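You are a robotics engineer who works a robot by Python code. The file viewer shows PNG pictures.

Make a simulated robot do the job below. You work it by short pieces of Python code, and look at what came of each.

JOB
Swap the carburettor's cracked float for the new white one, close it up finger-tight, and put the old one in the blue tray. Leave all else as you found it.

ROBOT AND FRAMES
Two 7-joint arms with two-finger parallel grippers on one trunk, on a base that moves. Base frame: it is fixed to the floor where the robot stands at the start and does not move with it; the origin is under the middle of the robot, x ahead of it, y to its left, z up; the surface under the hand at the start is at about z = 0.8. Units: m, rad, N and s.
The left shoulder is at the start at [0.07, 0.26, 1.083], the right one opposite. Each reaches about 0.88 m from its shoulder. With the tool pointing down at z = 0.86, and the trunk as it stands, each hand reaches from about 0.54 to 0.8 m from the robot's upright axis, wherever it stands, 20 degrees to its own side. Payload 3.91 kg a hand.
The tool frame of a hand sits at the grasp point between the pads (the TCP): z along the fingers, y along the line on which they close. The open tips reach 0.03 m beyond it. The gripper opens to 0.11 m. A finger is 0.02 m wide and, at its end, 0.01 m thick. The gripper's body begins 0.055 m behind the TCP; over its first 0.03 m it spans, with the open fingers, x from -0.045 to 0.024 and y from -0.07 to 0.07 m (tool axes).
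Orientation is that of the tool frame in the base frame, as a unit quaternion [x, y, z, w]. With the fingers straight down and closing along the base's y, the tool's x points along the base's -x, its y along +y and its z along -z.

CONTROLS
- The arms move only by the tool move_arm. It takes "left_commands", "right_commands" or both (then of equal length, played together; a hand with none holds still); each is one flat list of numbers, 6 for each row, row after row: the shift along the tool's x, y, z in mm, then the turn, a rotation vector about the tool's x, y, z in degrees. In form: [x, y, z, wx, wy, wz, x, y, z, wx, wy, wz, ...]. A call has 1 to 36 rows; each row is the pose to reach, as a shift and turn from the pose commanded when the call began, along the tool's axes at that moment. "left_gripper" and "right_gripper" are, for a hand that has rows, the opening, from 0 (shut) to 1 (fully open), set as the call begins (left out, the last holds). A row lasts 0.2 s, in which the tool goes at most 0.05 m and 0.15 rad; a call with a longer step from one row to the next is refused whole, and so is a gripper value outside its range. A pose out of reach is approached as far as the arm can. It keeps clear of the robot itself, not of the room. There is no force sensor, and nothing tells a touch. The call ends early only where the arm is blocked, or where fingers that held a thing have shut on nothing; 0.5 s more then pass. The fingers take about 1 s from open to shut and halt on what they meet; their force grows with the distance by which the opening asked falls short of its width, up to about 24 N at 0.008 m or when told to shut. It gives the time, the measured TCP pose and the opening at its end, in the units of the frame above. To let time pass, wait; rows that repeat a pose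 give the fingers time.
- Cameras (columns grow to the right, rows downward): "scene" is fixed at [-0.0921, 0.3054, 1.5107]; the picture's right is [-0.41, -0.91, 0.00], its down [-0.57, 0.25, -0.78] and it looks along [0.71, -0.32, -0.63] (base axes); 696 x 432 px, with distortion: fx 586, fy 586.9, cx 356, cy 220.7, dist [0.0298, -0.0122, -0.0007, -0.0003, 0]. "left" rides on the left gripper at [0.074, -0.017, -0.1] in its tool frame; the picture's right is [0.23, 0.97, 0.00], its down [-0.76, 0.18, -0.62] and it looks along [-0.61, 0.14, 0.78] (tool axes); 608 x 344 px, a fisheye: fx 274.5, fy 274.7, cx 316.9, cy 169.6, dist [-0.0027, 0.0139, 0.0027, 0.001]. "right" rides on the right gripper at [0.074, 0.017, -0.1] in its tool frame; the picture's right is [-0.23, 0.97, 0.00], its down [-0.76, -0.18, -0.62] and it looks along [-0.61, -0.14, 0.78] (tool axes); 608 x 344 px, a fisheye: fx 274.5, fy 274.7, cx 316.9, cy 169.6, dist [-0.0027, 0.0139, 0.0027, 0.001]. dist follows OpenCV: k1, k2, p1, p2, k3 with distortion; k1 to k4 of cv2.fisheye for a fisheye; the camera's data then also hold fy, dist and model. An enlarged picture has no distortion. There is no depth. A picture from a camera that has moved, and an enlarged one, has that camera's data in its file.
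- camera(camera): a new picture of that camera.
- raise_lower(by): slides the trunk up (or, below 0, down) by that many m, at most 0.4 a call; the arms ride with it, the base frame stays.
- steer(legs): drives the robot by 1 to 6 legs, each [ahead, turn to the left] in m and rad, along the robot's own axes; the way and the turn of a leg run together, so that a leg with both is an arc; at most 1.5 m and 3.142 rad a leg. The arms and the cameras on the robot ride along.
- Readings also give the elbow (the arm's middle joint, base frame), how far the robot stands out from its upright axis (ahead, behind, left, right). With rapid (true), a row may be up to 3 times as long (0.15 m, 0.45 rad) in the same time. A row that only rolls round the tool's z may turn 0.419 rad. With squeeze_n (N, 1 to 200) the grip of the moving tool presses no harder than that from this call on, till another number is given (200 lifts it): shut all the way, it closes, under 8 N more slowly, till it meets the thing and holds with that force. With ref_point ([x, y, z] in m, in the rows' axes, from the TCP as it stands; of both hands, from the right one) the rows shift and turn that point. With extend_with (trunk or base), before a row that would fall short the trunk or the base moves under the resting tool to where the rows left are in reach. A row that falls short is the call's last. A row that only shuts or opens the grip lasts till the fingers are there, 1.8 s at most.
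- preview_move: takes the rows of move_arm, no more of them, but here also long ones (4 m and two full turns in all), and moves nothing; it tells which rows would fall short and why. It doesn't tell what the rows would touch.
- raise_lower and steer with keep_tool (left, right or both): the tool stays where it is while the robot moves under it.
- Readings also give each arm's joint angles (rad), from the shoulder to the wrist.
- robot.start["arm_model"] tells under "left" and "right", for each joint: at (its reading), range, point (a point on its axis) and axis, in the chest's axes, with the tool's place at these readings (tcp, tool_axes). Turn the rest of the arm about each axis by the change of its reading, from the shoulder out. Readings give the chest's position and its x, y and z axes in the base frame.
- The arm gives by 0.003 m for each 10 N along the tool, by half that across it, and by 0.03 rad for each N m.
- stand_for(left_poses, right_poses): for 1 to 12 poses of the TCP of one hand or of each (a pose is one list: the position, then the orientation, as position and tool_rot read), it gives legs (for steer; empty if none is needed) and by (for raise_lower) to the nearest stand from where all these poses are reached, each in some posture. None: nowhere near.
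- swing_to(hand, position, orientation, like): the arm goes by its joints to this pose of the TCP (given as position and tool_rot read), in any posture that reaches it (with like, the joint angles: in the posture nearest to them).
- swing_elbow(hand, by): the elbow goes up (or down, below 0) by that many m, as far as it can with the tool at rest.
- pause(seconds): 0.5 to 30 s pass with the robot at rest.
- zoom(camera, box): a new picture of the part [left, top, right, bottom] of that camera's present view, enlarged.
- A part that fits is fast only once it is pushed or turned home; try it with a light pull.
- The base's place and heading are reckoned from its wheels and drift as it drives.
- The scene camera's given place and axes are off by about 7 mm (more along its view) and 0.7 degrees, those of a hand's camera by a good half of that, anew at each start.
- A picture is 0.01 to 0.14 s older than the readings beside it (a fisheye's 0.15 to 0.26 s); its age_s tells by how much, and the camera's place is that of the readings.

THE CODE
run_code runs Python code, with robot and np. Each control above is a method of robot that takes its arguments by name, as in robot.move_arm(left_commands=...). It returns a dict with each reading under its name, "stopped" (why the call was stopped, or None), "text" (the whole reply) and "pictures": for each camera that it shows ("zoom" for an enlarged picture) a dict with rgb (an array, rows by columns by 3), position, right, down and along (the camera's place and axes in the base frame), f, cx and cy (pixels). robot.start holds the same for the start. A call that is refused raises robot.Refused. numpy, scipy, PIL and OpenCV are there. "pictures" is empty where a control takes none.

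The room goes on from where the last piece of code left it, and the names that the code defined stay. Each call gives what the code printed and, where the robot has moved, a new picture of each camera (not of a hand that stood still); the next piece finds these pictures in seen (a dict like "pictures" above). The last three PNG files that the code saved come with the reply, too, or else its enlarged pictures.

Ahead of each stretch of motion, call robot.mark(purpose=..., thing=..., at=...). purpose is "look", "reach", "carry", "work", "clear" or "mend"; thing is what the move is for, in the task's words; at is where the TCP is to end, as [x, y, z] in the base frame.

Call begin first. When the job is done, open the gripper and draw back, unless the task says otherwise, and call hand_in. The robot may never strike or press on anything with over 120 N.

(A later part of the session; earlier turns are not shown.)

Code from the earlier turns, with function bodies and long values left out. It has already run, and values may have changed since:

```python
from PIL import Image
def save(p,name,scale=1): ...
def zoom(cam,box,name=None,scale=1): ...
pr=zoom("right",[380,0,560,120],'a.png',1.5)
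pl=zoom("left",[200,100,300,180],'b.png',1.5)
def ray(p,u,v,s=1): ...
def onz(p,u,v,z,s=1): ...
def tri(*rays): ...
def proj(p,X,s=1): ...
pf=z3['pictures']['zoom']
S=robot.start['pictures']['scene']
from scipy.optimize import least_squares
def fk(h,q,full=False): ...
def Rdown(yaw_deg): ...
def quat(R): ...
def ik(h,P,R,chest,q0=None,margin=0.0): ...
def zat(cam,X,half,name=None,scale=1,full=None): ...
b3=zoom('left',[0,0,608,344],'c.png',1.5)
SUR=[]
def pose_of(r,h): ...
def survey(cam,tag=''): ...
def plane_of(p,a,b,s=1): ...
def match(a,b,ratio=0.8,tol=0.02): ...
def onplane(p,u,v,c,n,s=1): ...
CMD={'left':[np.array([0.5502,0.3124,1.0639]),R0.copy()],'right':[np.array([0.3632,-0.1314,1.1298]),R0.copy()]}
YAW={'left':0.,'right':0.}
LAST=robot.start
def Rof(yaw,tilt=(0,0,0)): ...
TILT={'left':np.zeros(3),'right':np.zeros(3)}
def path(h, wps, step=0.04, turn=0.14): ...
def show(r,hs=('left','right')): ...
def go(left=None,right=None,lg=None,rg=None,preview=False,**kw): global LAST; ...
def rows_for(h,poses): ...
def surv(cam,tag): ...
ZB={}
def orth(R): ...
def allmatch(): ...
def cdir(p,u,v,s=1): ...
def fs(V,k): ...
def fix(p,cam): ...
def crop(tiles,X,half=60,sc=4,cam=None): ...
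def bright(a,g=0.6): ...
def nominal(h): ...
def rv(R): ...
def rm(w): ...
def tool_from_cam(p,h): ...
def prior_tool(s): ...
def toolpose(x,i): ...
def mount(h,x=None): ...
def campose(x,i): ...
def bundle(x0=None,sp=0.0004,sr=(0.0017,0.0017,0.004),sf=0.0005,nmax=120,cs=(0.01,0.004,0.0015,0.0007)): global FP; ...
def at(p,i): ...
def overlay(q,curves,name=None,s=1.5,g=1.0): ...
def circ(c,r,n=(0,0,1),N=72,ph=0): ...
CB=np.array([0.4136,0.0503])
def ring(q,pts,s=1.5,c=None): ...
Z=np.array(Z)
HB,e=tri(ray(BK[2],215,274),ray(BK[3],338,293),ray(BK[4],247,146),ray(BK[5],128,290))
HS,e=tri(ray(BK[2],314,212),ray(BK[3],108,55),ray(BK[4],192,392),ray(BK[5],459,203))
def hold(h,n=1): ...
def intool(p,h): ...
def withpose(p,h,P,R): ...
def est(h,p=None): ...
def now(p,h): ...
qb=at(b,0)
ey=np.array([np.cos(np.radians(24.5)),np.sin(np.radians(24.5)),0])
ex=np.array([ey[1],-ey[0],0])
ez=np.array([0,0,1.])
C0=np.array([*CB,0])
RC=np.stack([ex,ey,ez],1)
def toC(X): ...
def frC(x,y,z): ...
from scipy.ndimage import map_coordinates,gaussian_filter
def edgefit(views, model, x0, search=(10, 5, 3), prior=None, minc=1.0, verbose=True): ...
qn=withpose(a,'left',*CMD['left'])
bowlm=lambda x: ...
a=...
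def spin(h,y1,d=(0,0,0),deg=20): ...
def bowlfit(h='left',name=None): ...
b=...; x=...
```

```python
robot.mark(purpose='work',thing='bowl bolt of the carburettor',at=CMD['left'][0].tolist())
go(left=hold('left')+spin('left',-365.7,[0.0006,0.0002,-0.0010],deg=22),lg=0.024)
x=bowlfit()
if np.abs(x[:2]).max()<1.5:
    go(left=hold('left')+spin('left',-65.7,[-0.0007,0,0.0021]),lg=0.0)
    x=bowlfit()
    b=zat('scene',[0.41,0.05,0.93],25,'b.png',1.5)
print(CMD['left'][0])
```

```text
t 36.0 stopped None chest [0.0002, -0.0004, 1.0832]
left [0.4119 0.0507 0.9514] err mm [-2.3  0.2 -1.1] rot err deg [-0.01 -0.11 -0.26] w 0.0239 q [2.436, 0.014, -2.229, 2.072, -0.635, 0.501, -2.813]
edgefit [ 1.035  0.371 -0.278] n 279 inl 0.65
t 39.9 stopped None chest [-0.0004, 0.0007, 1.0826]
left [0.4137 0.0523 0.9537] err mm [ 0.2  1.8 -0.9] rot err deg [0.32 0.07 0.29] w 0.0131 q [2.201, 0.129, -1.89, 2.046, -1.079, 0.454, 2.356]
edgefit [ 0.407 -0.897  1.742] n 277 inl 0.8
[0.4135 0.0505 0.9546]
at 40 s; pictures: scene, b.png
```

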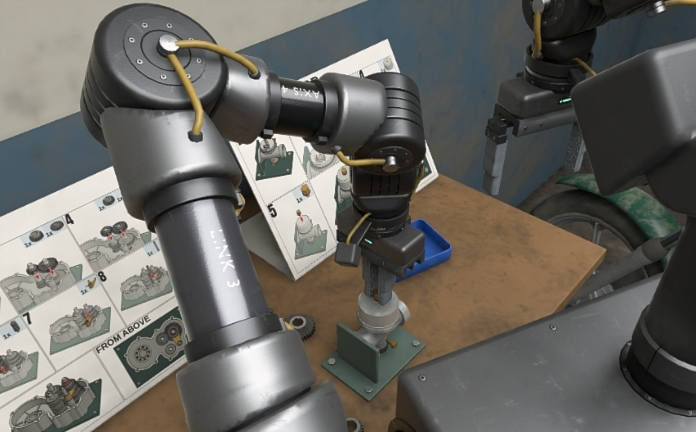

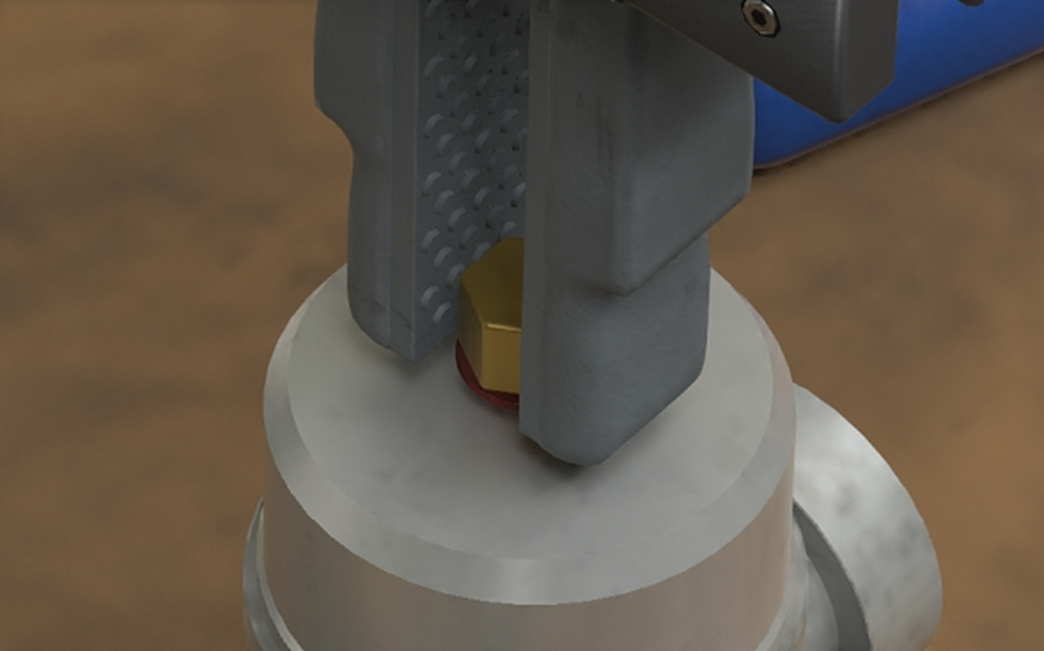

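```python
robot.mark(purpose='work',thing='bowl bolt of the carburettor',at=CMD['left'][0].tolist())
go(left=hold('left')+spin('left',-365.7,[0.0009,0.0,-0.0012],deg=22),lg=0.024)
x=bowlfit()
b0=zat('scene',[0.41,0.05,0.93],25,'a.png',1.5)
if np.abs(x[:2]).max()<1.5:
    go(left=hold('left')+spin('left',-65.7,[-0.0009,0,0.0023]),lg=0.0)
    x=bowlfit()
    b=zat('scene',[0.41,0.05,0.93],25,'b.png',1.5)
print(CMD['left'][0])
```

```text
t 43.8 stopped None chest [-0.0007, 0.0002, 1.0823]
left [0.4157 0.0504 0.953 ] err mm [ 1.3 -0.1 -0.4] rot err deg [-0.13 -0.22 -0.26] w 0.0239 q [2.431, 0.014, -2.225, 2.063, -0.642, 0.503, -2.819]
edgefit [0.02 1.99 0.79] n 274 inl 0.65
[0.4144 0.0505 0.9534]
at 44 s; pictures: scene, left, a.png
```

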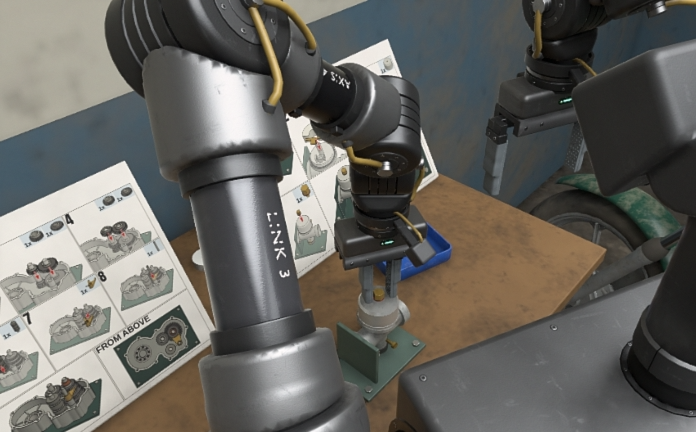

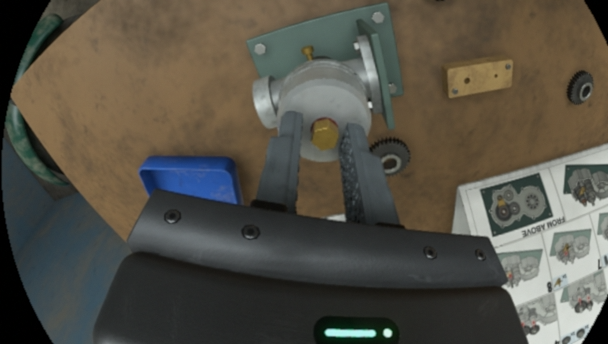

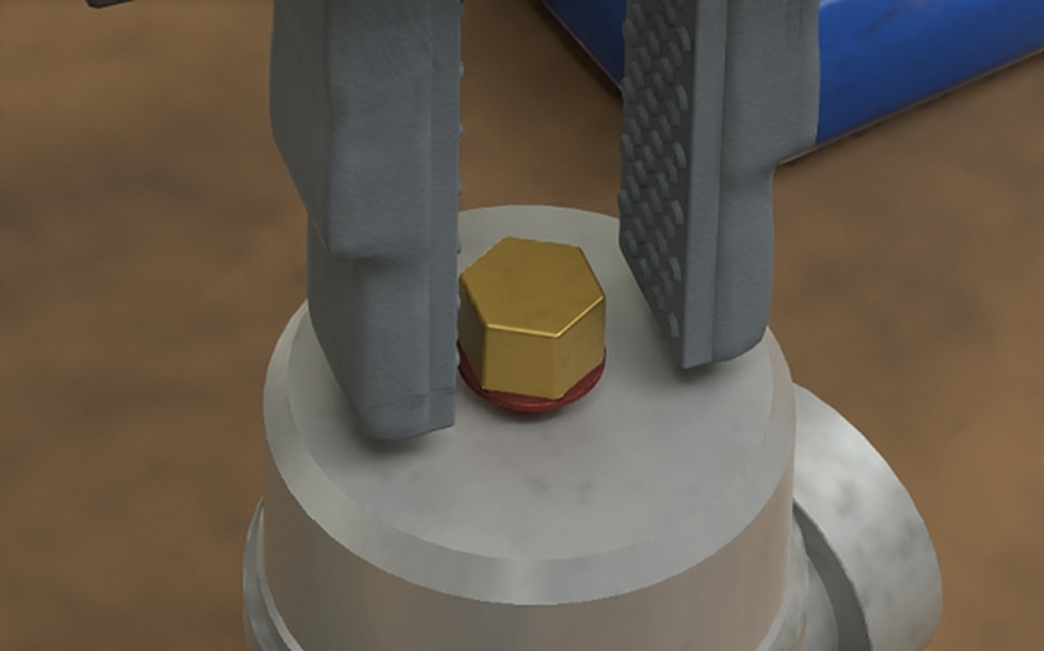

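```python
robot.mark(purpose='work',thing='bowl bolt of the carburettor',at=CMD['left'][0].tolist())
go(left=path('left',[(CMD['left'][0]+[0,0.001,0],)])*4,lg=0.0)
x=bowlfit()
go(left=spin('left',-65.7,[-0.0009,-0.001,0.0023]))
x=bowlfit()
b=zat('scene',[0.41,0.05,0.93],25,'b.png',1.5)
print(CMD['left'][0])
```

```text
t 44.7 stopped None chest [0.0008, -0.0011, 1.0823]
left [0.4139 0.0506 0.9521] err mm [-0.5 -0.9 -1.3] rot err deg [-0.12 -0.11 -0.26] w 0.0132 q [2.431, 0.017, -2.225, 2.066, -0.642, 0.501, -2.819]
edgefit [0.494 1.286 1.065] n 291 inl 0.72
t 48.3 stopped None chest [0.0008, -0.0011, 1.0819]
left [0.4149 0.0498 0.9551] err mm [ 1.4 -0.7 -0.6] rot err deg [-0.06 -0.1   0.45] w 0.0132 q [2.203, 0.134, -1.885, 2.046, -1.08, 0.454, 2.358]
edgefit [0.105 0.411 0.793] n 277 inl 0.87
[0.4135 0.0505 0.9557]
at 48 s; pictures: scene, left, b.png
```

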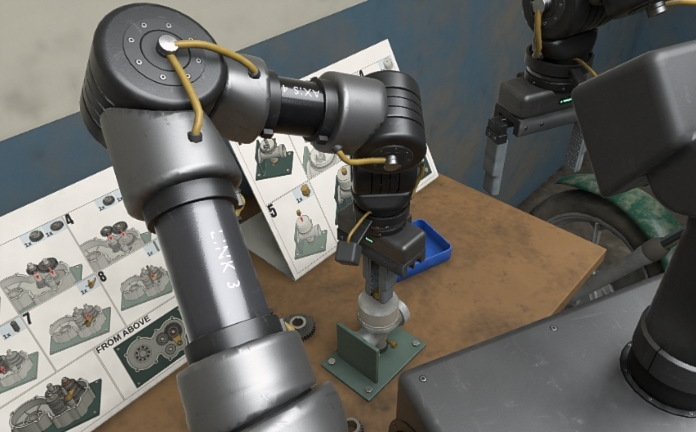

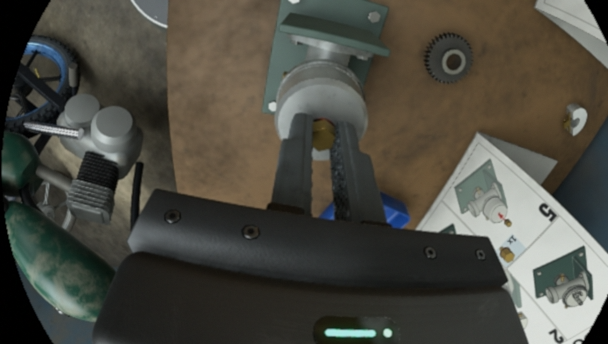

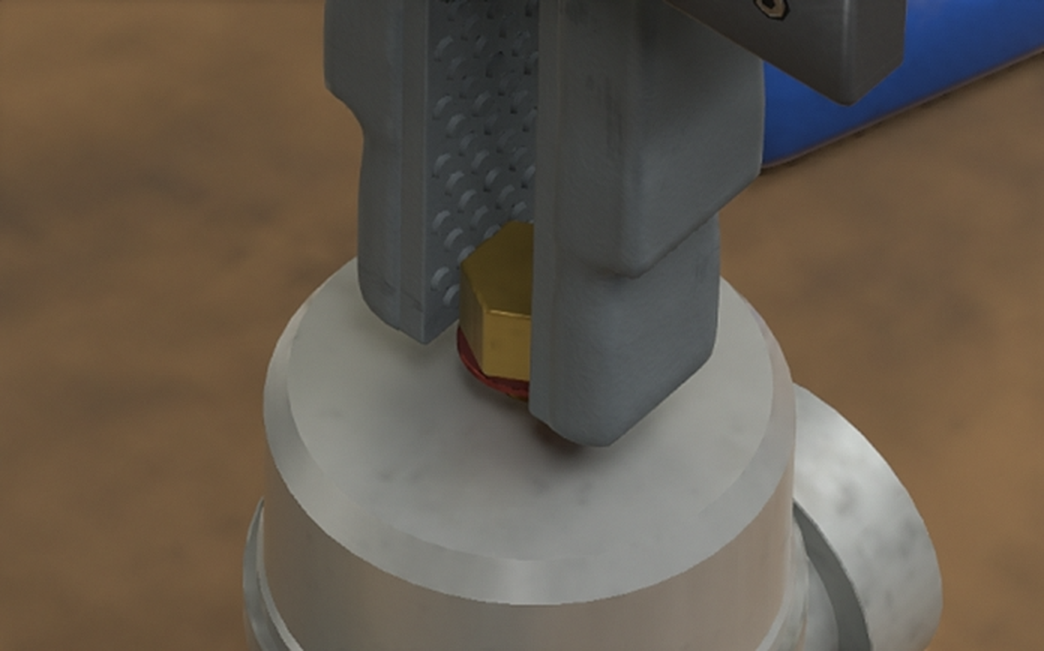

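```python
robot.mark(purpose='carry',thing='bowl bolt to its hole in the wooden block',at=[HB[0],HB[1],0.847])
P=CMD['left'][0]
go(left=path('left',[(P+[0,0,0.008],None,None,0.003),(P+[0,0,0.028],None,None,0.01)]))
x=bowlfit(name='a.png')
b=zat('scene',[0.41,0.05,0.935],25,'b.png',1.5)
```

```text
t 49.6 stopped None chest [0.0008, -0.0009, 1.0819]
left [0.4129 0.0504 0.9832] err mm [-0.6 -0.1 -0.5] rot err deg [0.  0.  0.2] w 0.0132 q [2.253, 0.148, -1.852, 2.025, -1.103, 0.529, 2.335]
edgefit [ 0.862 -0.279  1.833] n 275 inl 0.8
at 50 s; pictures: scene, left, a.png, b.png
```

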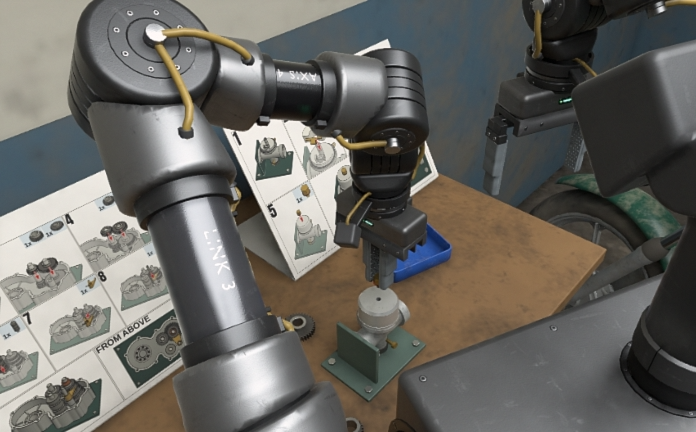

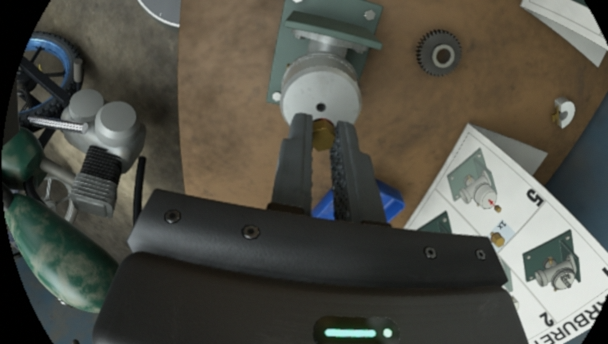

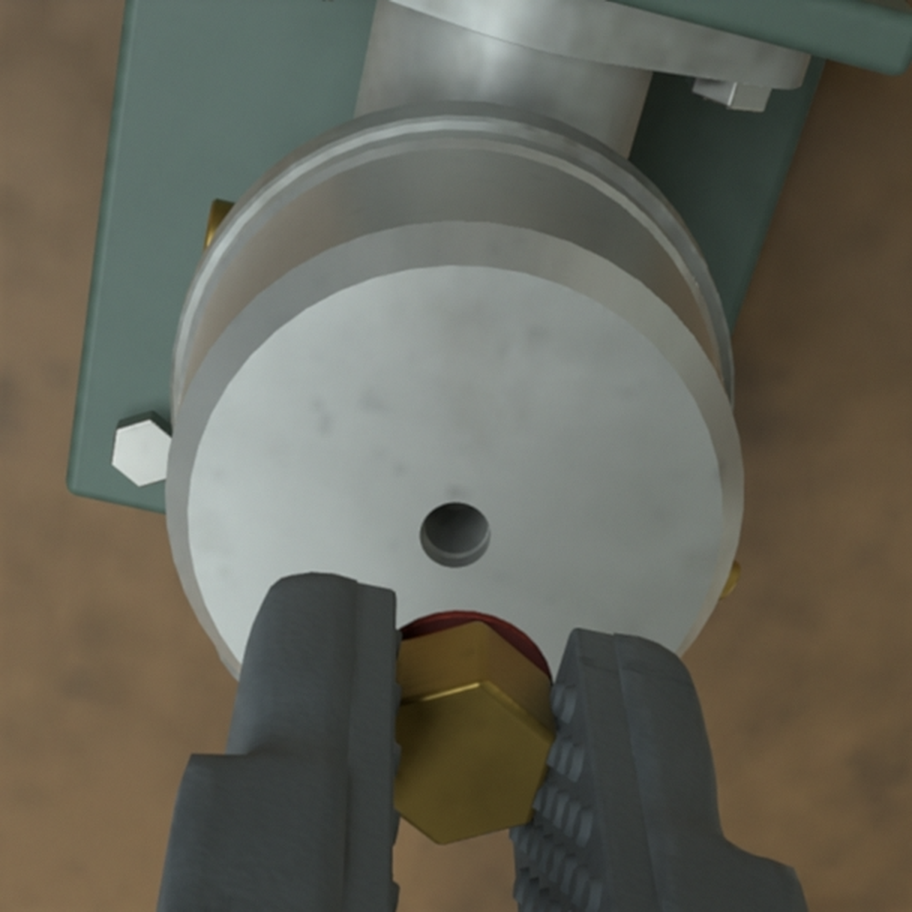

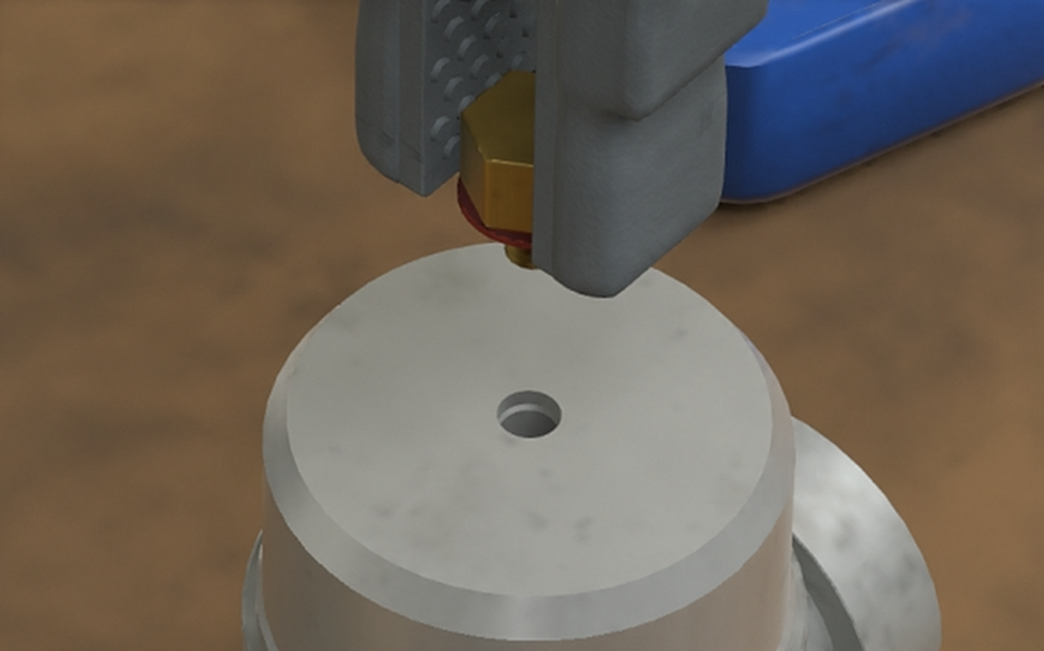

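```python
aB=zat('left',CMD['left'][0]+[0,0,-0.025],40,'c.png',1.5)
hexm=lambda x:[np.vstack([np.linspace(p,q,12)[1:-1] for p,q in zip(c[:-1],c[1:])]) for c in [circ(x[:3]/1000,0.0079,N=6,ph=x[3])]]
def hexlines(x,r=0.0079):
    c=circ(x[:3]/1000,r,N=6,ph=x[3]);return [np.linspace(p,q,14)[2:-2] for p,q in zip(c[:-1],c[1:])]
xh=edgefit([intool(aB,'left')],hexlines,[0,0,20.8,0],prior=[5,5,0.02,5]);overlay(intool(aB,'left'),hexlines(xh),'c.png')
robot.mark(purpose='carry',thing='bowl bolt to its hole in the wooden block',at=[HB[0],HB[1],0.847])
L=path('left',[([0.407,0.10,0.982],),([0.398,0.16,0.955],),([HB[0],HB[1]-0.004,0.91],),([HB[0],HB[1],0.872],None,None,0.02)])
go(left=L)
a=zat('left',HB,45,'a.png',1.5)
b=zat('right',HB+[0,0,0.01],22,'b.png',1.5)
```

```text
edgefit [ 0.521  0.176 20.8    0.229] n 44 inl 0.86
t 51.6 stopped None chest [-0.0005, -0.0004, 1.0846]
left [0.392  0.1963 0.8702] err mm [ 0.1 -0.1 -1.8] rot err deg [0.  0.  0.2] w 0.0132 q [2.075, 0.48, -2.059, 2.354, -1.093, 0.15, 2.229]
at 52 s; pictures: scene, left, c.png, a.png, b.png
```

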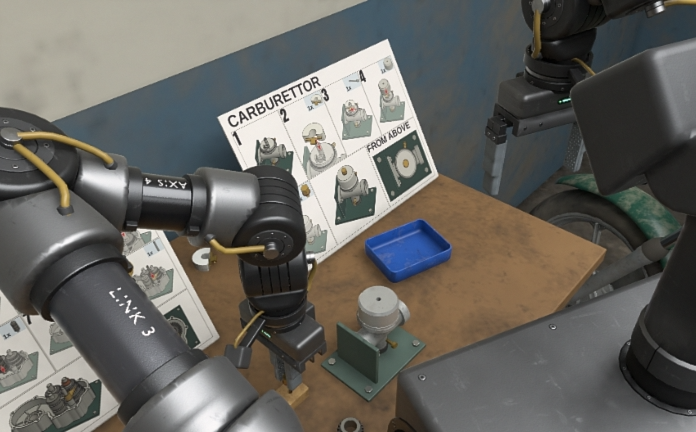

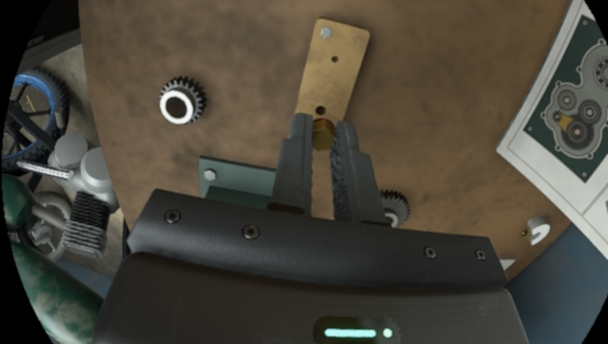

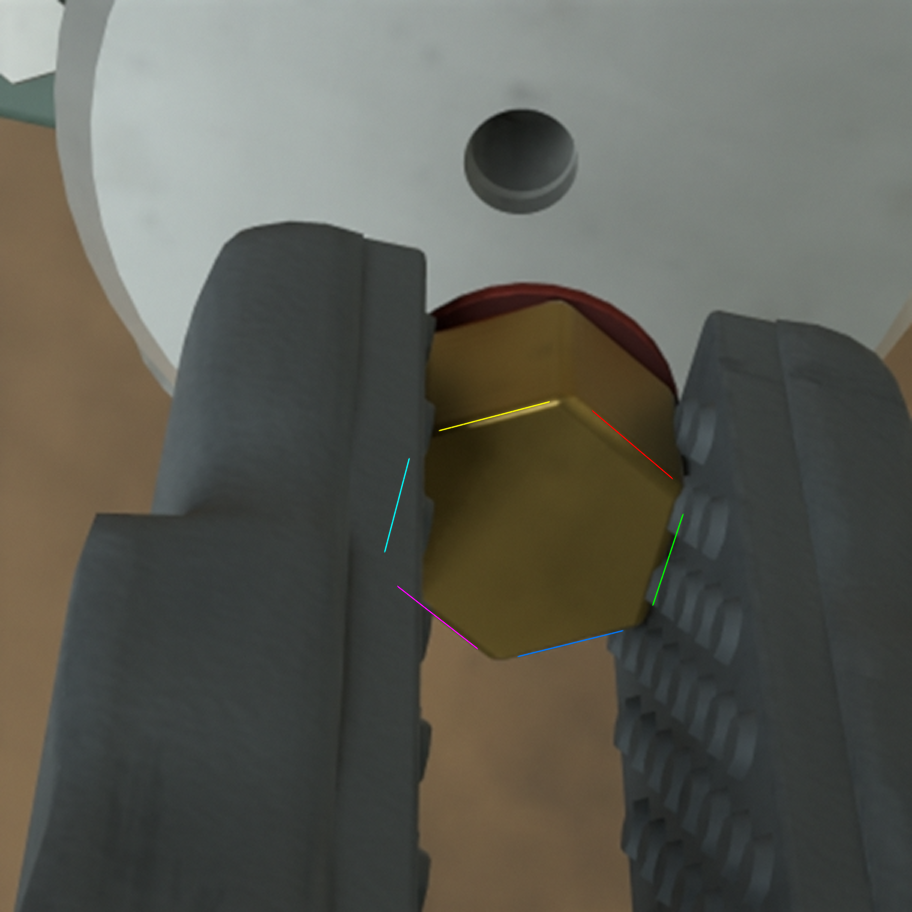

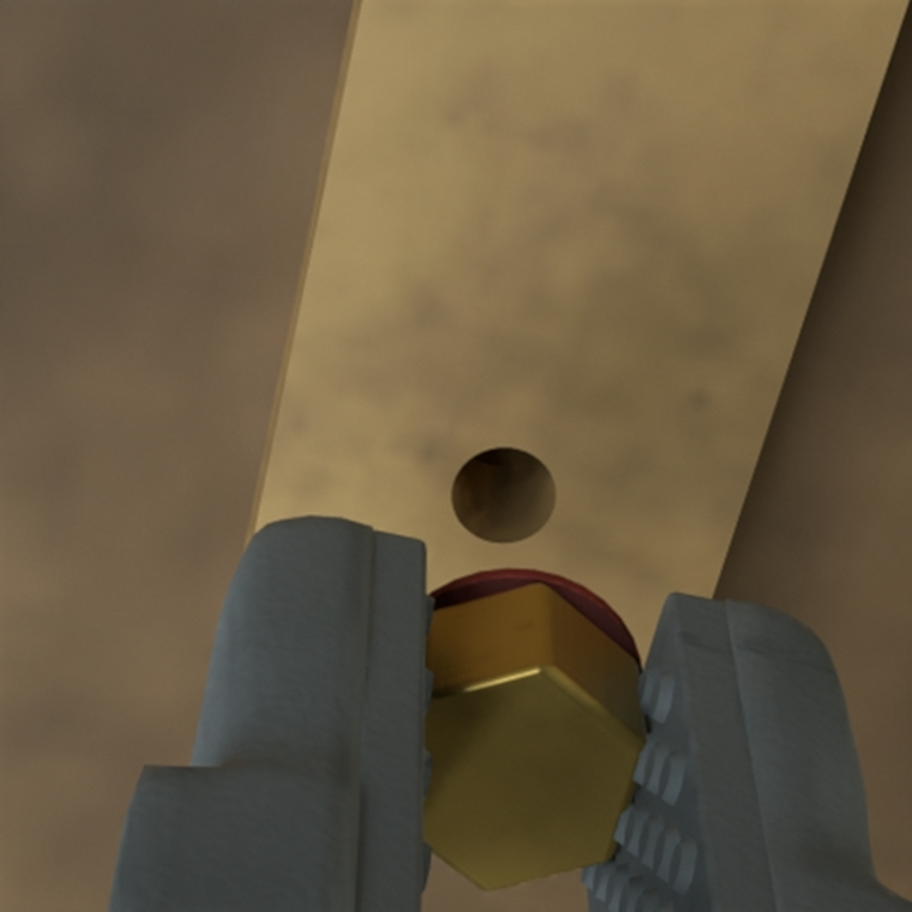

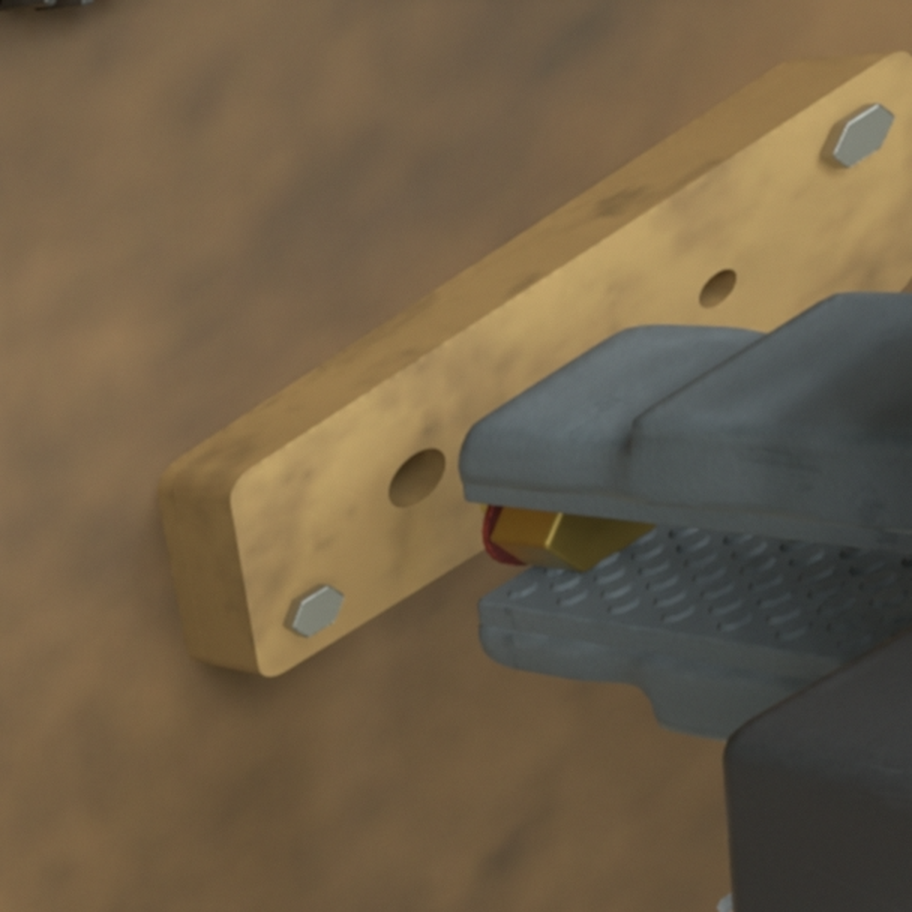

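```python
qb=at(b,2)
Hh=onz(qb,417,478,HB[2],1.5)
bt=xh[:3]/1000
def f(d):
    P=CMD['left'][0]+d/1000;R=CMD['left'][1]
    qa=withpose(a,'left',P,R)
    return np.r_[proj(qa,Hh,1.5)[0]-[503,494],proj(qb,P+R@(bt+[-0.0078,0,0]),1.5)[0]-[546,547],proj(qb,P+R@(bt+[-0.0078,0,0.0095]),1.5)[0]-[489,537],0.5*(proj(qb,P+R@np.array([-0.0096,0.0073,0.03]),1.5)[0]-[480,599]),0.5*(proj(qb,P+R@np.array([-0.0096,-0.0073,0.03]),1.5)[0]-[465,498])]
s=least_squares(f,np.zeros(3));print(Hh,s.x,s.fun)
P=CMD['left'][0]+s.x/1000;R=CMD['left'][1]
print('need',(Hh-(P+R@(bt+[0,0,0.0107])))*1000)
Image.new('RGB',(8,8)).save('a.png')
```

```text
[0.3916 0.197  0.8145] [ 0.223  -0.1068 -1.2215] [ 0.8888  0.6838 -0.6354 -0.6772  1.4025  2.138  -0.8621  0.3449  0.538
  0.9218]
need [ -0.4492   0.2293 -24.7735]
at 52 s; pictures: a.png
```

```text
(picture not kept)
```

```python
P=CMD['left'][0]
robot.mark(purpose='carry',thing='bowl bolt to its hole in the wooden block',at=(P+[-0.00045,0.0002,-0.0243]).tolist())
go(left=path('left',[(P+[-0.00045,0.0002,-0.012],None,None,0.006),(P+[-0.00045,0.0002,-0.0243],None,None,0.003)]))
a=zat('left',HB,45,'a.png',1.5)
b=zat('right',HB+[0,0,0.01],22,'b.png',1.5)
edgefit([intool(a,'left')],hexlines,[0,0,20.8,0],prior=[5,5,0.02,5])
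print(proj(at(b,2),Hh+[0,0,0.0107]+CMD['left'][1]@np.array([-0.0078,0,0]),1.5))
BOLTPOSE=CMD['left'][0].copy()
```

```text
t 53.5 stopped None chest [-0.0006, -0.0008, 1.0846]
left [0.3914 0.1961 0.8474] err mm [-0.  -0.5 -0.3] rot err deg [-0.1   0.06  0.2 ] w 0.0132 q [2.011, 0.471, -2.08, 2.346, -1.089, 0.08, 2.222]
edgefit [ 0.361  0.447 20.8    0.837] n 41 inl 0.73
[[409.072  521.4695]]
at 54 s; pictures: scene, left, a.png, b.png
```

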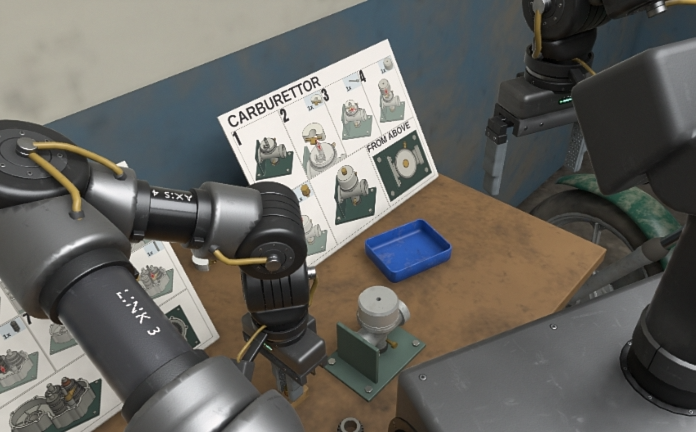

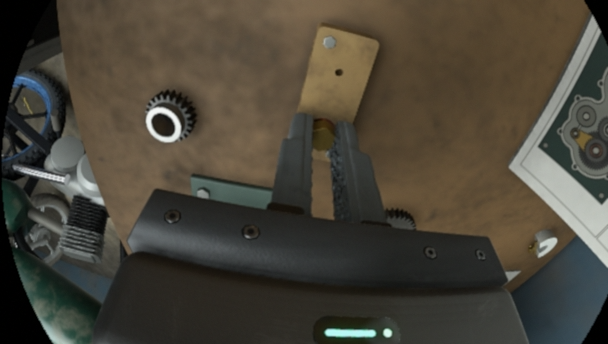

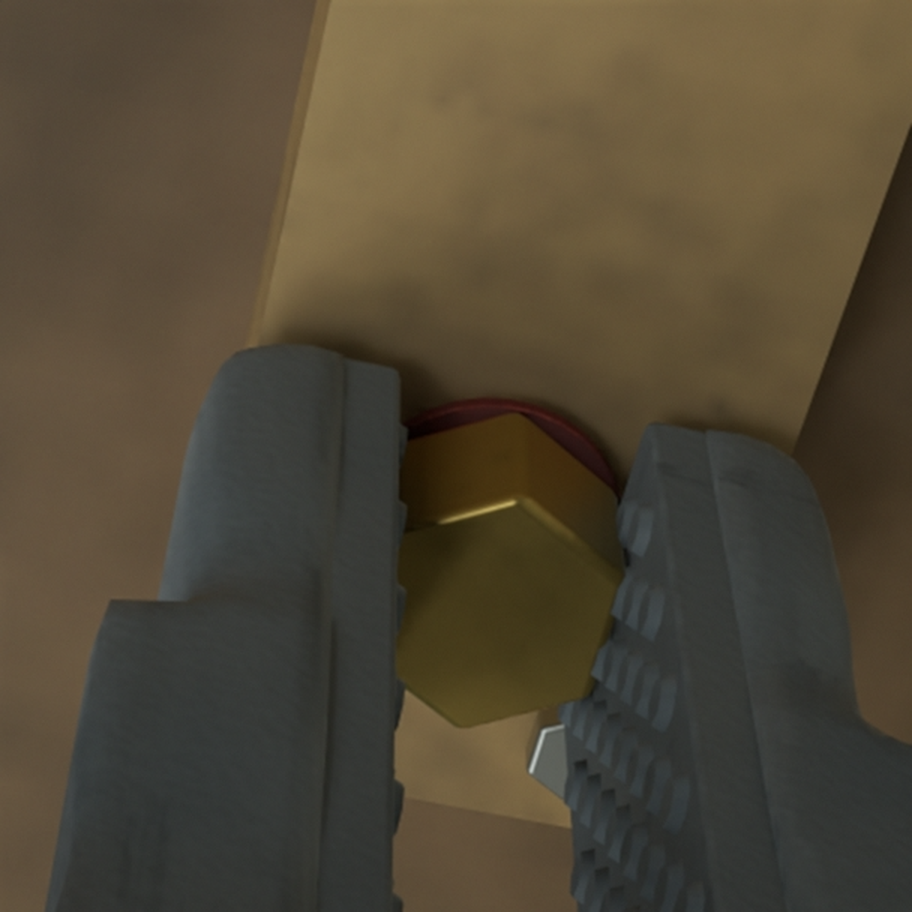

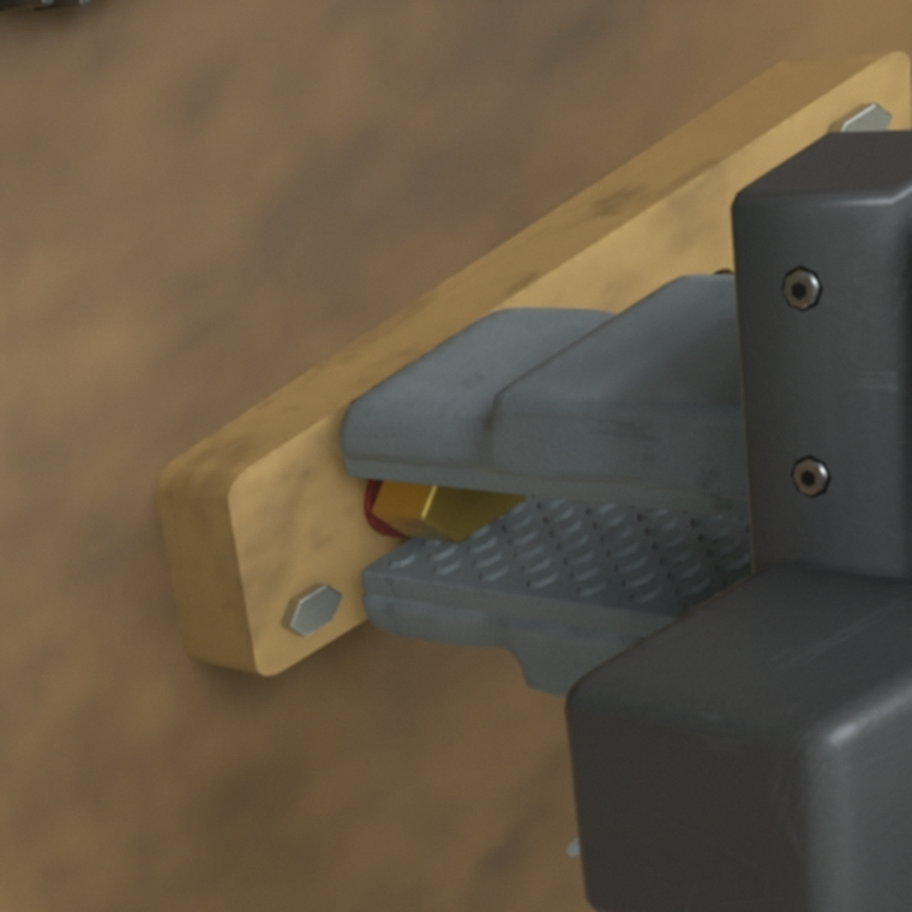

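```python
FL={}
FL[0]=at(pf,0);FL[1]=at(pl,1)
FL[4]=crop([at(p,4) for p in SUR[4]['tiles']],[0.725,0.235,0.81],110,4)
save(FL[4],'a.png')
print('tube',tri(ray(FL[1],425,430,1.5),ray(FL[0],379,240)))
print('c1',tri(ray(FL[1],505,412,1.5),ray(FL[0],333,262)))
print('c2',tri(ray(FL[1],415,580,1.5),ray(FL[0],347,152)))
S0=at(S,0);B3=at(b3,1)
print('carb sheet',onz(S0,296,279,0.799),onz(S0,439,176,0.799),tri(ray(S0,388,39),ray(B3,12,598,1.5)),'flap',onz(S0,226,234,0.799))
print('gear sheet',onz(S0,219,338,0.799),'flap',onz(at(pr,2),596,876,0.799,1.5))
print('wall',onz(S0,172,240,0.799),onz(FL[1],240,910,0.799,1.5),onz(FL[1],825,820,0.799,1.5))
def fitplane(G):
    c=np.median(G,0)
    for it in range(8):
        n=np.linalg.svd(G-c,full_matrices=False)[2][2];d=np.abs((G-c)@n);G=G[d<max(0.002,np.percentile(d,85))];c=G.mean(0)
    return c,n,len(G)
pg=fitplane(Z[(Z[:,1]>0.27)&(Z[:,2]>0.82)&(Z[:,0]>0.4)]);pc=fitplane(Z[(Z[:,1]<0.18)&(Z[:,2]>0.83)&(Z[:,0]>0.62)]);print(pg,pc)
print('gear top right',onplane(S0,125,161,*pg[:2]),'bottom',onplane(S0,219,338,*pg[:2]))
print('carb top left',onplane(S0,218,116,*pc[:2]),'bottom',onplane(S0,296,279,*pc[:2]))
```

```text
tube (array([0.711 , 0.2284, 0.8068]), [0.01, 0.01])
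c1 (array([0.6996, 0.2428, 0.8136]), [0.64, 0.64])
c2 (array([0.7391, 0.2295, 0.8155]), [0.45, 0.45])
carb sheet [0.6159 0.1098 0.799 ] [ 0.7861 -0.2755  0.799 ] (array([ 0.9219, -0.2125,  1.062 ]), [0.14, 0.14]) flap [0.7857 0.1904 0.799 ]
gear sheet [0.5419 0.263  0.799 ] flap [0.7166 0.3423 0.799 ]
wall [0.8104 0.2869 0.799 ] [0.8504 0.1939 0.799 ] [0.7956 0.3165 0.799 ]
(array([0.5613, 0.364 , 0.9116]), array([-0.7903, -0.3552,  0.4992]), 1505) (array([0.6842, 0.0557, 0.8809]), array([-0.7855, -0.3573,  0.5053]), 344)
gear top right [0.6758 0.323  1.0637] bottom [0.5382 0.2632 0.8032]
carb top left [0.7488 0.173  1.0644] bottom [0.61   0.1114 0.8049]
at 54 s; pictures: a.png
```

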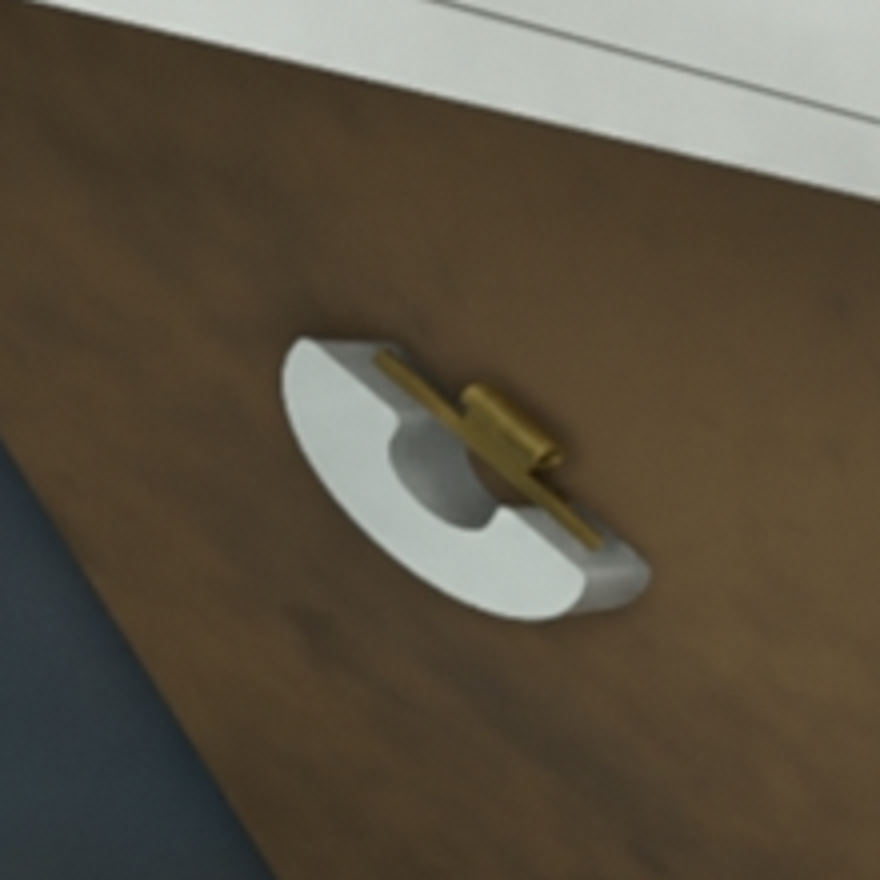

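```python
PF=np.array([0.721,0.242,0.832])
for dx in (0,0.02,0.035,0.05,0.07):
    print(dx,robot.stand_for(left_poses=[(PF-[dx,0,0]).tolist()+quat(Rdown(-108))])['text'].replace('\n',' | '))
    for cz in (1.0,1.083,1.16):
        best=None
        for q0 in ([2.0,0.4,-2.0,1.0,-1.2,0.5,0.5],[1.7,0.2,-1.5,0.6,-1.4,0.2,0.5],[1.8,0,-2.5,0.8,-1,1,0.5]):
            q,e=ik('left',PF,Rdown(-108),np.array([dx,0,cz]),q0,0.01)
            if best is None or e<best[1]-1e-4:best=(q,e)
        q,e=best;pts=fk('left',q,True)[2]+[dx,0,cz]
        print('   ',cz,q.round(2),round(e,4),toC(pts[3]).round(),toC(pts[4]).round(), '| block',round(ik('left',np.array([0.392,0.197,0.846]),Rdown(-65),np.array([dx,0,cz]),None,0.01)[0][3],2))
Image.new('RGB',(8,8)).save('a.png')
```

```text
0 legs: [[0.15, 0.0]] | by: 0.0
    1.0 [ 1.84 -0.   -2.56  0.52 -1.18  0.96  0.3 ] 0.0593 [-163.  105. 1077.] [ -24.  292. 1064.] | block 2.35
    1.083 [ 1.69 -0.01 -2.56  0.46 -1.09  0.91  0.35] 0.0313 [-158.  110. 1104.] [ -23.  299. 1069.] | block 2.34
    1.16 [ 1.55 -0.01 -2.56  0.4  -0.97  0.85  0.41] 0.0422 [-156.  108. 1127.] [ -30.  297. 1072.] | block 2.27
0.02 legs: [[0.075, 0.0]] | by: 0.0
    1.0 [ 1.9   0.03 -2.56  0.67 -1.15  0.95  0.37] 0.0001 [-167.  124. 1097.] [ -19.  303. 1067.] | block 2.43
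    1.083 [ 1.76  0.07 -2.45  0.67 -1.1   0.77  0.4 ] 0.0 [-173.  137. 1130.] [ -24.  310. 1077.] | block 2.42
    1.16 [ 1.62  0.05 -2.48  0.6  -0.99  0.74  0.45] 0.0 [-167.  137. 1153.] [ -27.  311. 1079.] | block 2.34
0.035 legs: [[0.075, 0.0]] | by: 0.0
    1.0 [ 1.91  0.1  -2.37  0.78 -1.26  0.78  0.34] 0.0 [-183.  144. 1106.] [ -22.  311. 1077.] | block 2.48
    1.083 [ 1.77  0.14 -2.27  0.79 -1.2   0.61  0.38] 0.0 [-190.  159. 1137.] [ -28.  319. 1086.] | block 2.47
    1.16 [ 1.63  0.12 -2.29  0.72 -1.1   0.56  0.4 ] 0.0 [-183.  160. 1161.] [ -30.  322. 1088.] | block 2.39
0.05 legs: [[0.075, 0.0]] | by: 0.0
    1.0 [ 1.92  0.18 -2.22  0.89 -1.33  0.63  0.36] 0.0 [-202.  165. 1111.] [ -26.  318. 1085.] | block 2.5
    1.083 [ 1.78  0.21 -2.18  0.92 -1.23  0.5   0.42] 0.0 [-208.  179. 1144.] [ -32.  325. 1090.] | block 2.5
    1.16 [ 1.64  0.19 -2.2   0.86 -1.13  0.44  0.43] 0.0 [-200.  182. 1169.] [ -34.  329. 1092.] | block 2.44
0.07 legs: [[0.075, 0.0]] | by: 0.0
    1.0 [ 1.94  0.26 -2.13  1.06 -1.35  0.53  0.45] 0.0 [-222.  189. 1118.] [ -32.  323. 1089.] | block 2.5
    1.083 [ 1.8   0.28 -2.12  1.08 -1.24  0.41  0.5 ] 0.0 [-225.  203. 1150.] [ -37.  330. 1093.] | block 2.5
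    1.16 [ 1.66  0.27 -2.14  1.03 -1.14  0.35  0.5 ] 0.0 [-217.  207. 1176.] [ -38.  334. 1095.] | block 2.5
at 54 s; pictures: scene, a.png
```

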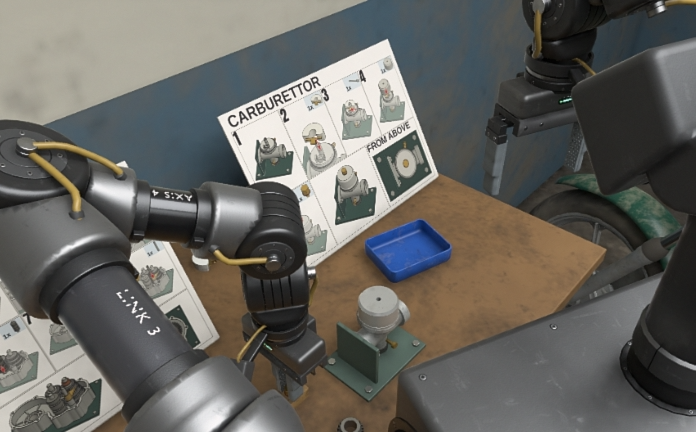

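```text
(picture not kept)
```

```python
P=CMD['left'][0]
go(left=path('left',[(P+[-0.032,0,0],),(P+[-0.032,0,0.08],)]),preview=True)
robot.mark(purpose='clear',thing='bowl bolt',at=[0.40,0.235,0.99])
go(left=path('left',[(P+[0,0,-0.0012],)])*5+path('left',[(P+[0,0,0.03],None,None,0.015),([0.40,0.235,0.99],-125)]),lg=0.06)
a=zat('left',HB,30,'a.png',1.5)
b=zat('right',HB+[0,0,0.01],22,'b.png',1.5)
print(proj(at(b,2),Hh+[0,0,0.0107],1.5))
```

```text
3 rows: every row is in reach
t 56.9 stopped None chest [0.0006, 0.0001, 1.0833]
left [0.3999 0.2348 0.9901] err mm [-0.1 -0.2  0.1] rot err deg [-0.21  0.15 -0.23] w 0.0601 q [2.36, 0.623, -1.991, 2.293, -1.197, 0.517, 1.019]
[[465.5936 486.1069]]
at 57 s; pictures: scene, left, a.png, b.png
```

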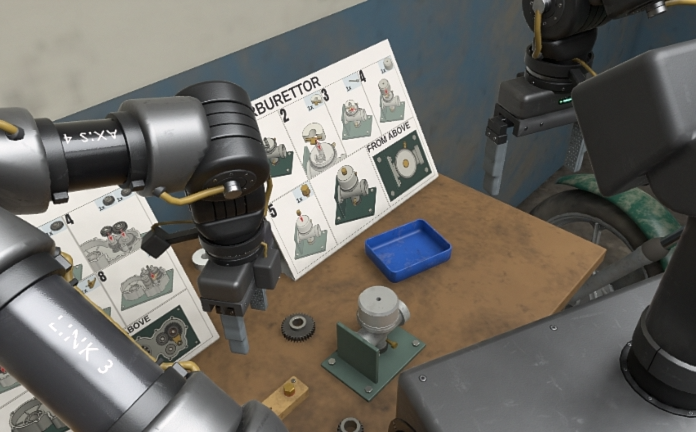

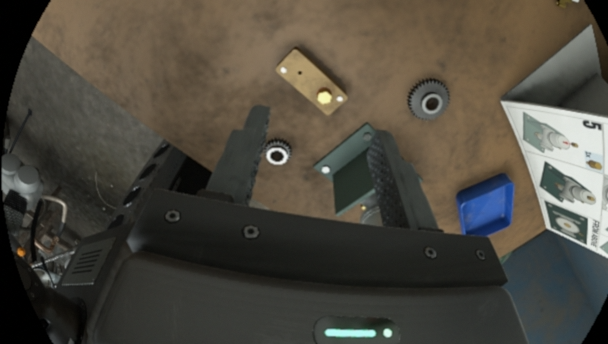

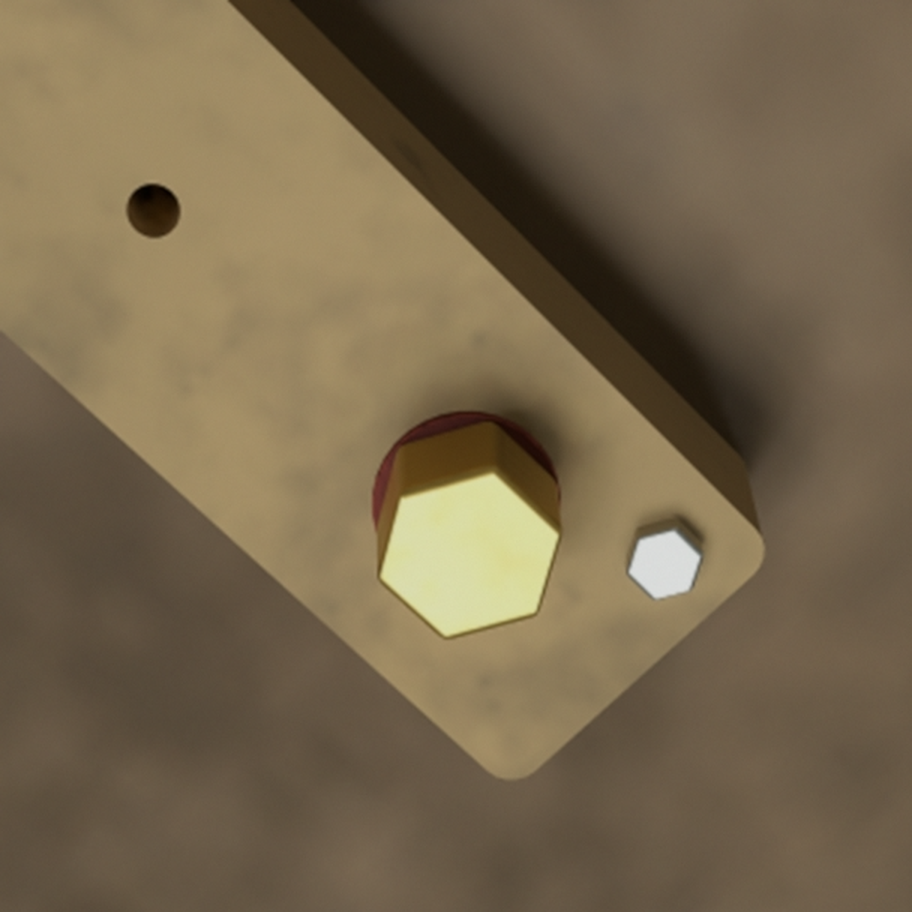

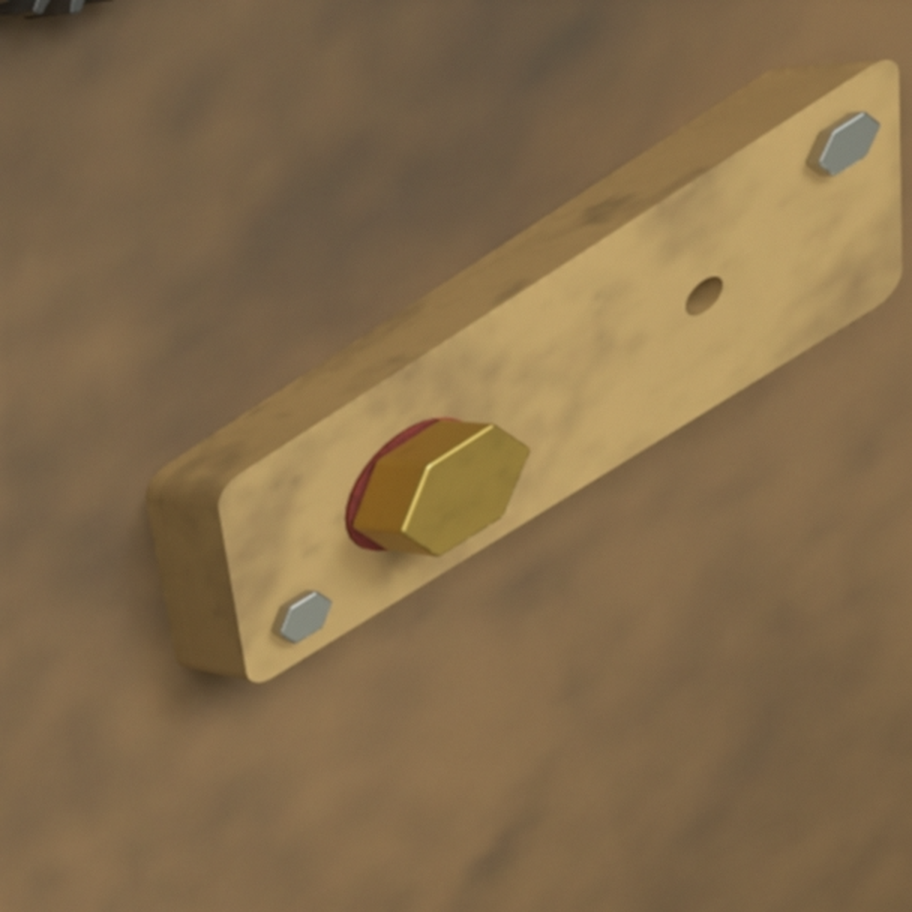

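```python
qa=now(a,'left');qb=at(b,2)
X1,e1=tri(ray(qa,470,555,1.5),ray(qb,466,489,1.5));X2,e2=tri(ray(qa,153,210,1.5),ray(qb,704,295,1.5));print(X1,e1,X2,e2,X1-X2+HS)
BOLT_IN_BLOCK=X1-X2+HS
before=LAST
robot.mark(purpose='reach',thing='float bowl of the carburettor',at=[0.4136,0.0503,0.927])
r=robot.steer(legs=[[0.03,0]]);LAST=r
print(before['robot x, y, heading'],r['robot x, y, heading'],r['stopped'])
for h in CMD: print(h,pose_of(r,h)[0]-CMD[h][0],np.degrees(rv(pose_of(r,h)[1]@CMD[h][1].T)))
```

```text
[0.3918 0.1969 0.8256] [0.12, 0.12] [0.377  0.2296 0.8145] [0.22, 0.22] [0.392  0.1965 0.8256]
[0.0007, 0.0001, -0.0] [0.028, -0.002, -0.001] None
left [ 0.0291 -0.0006 -0.0007] [-0.3091  0.0975  0.0261]
right [0.0293 0.0004 0.0001] [ 0.1146 -0.1146  0.1146]
at 58 s; pictures: scene, right, left
```

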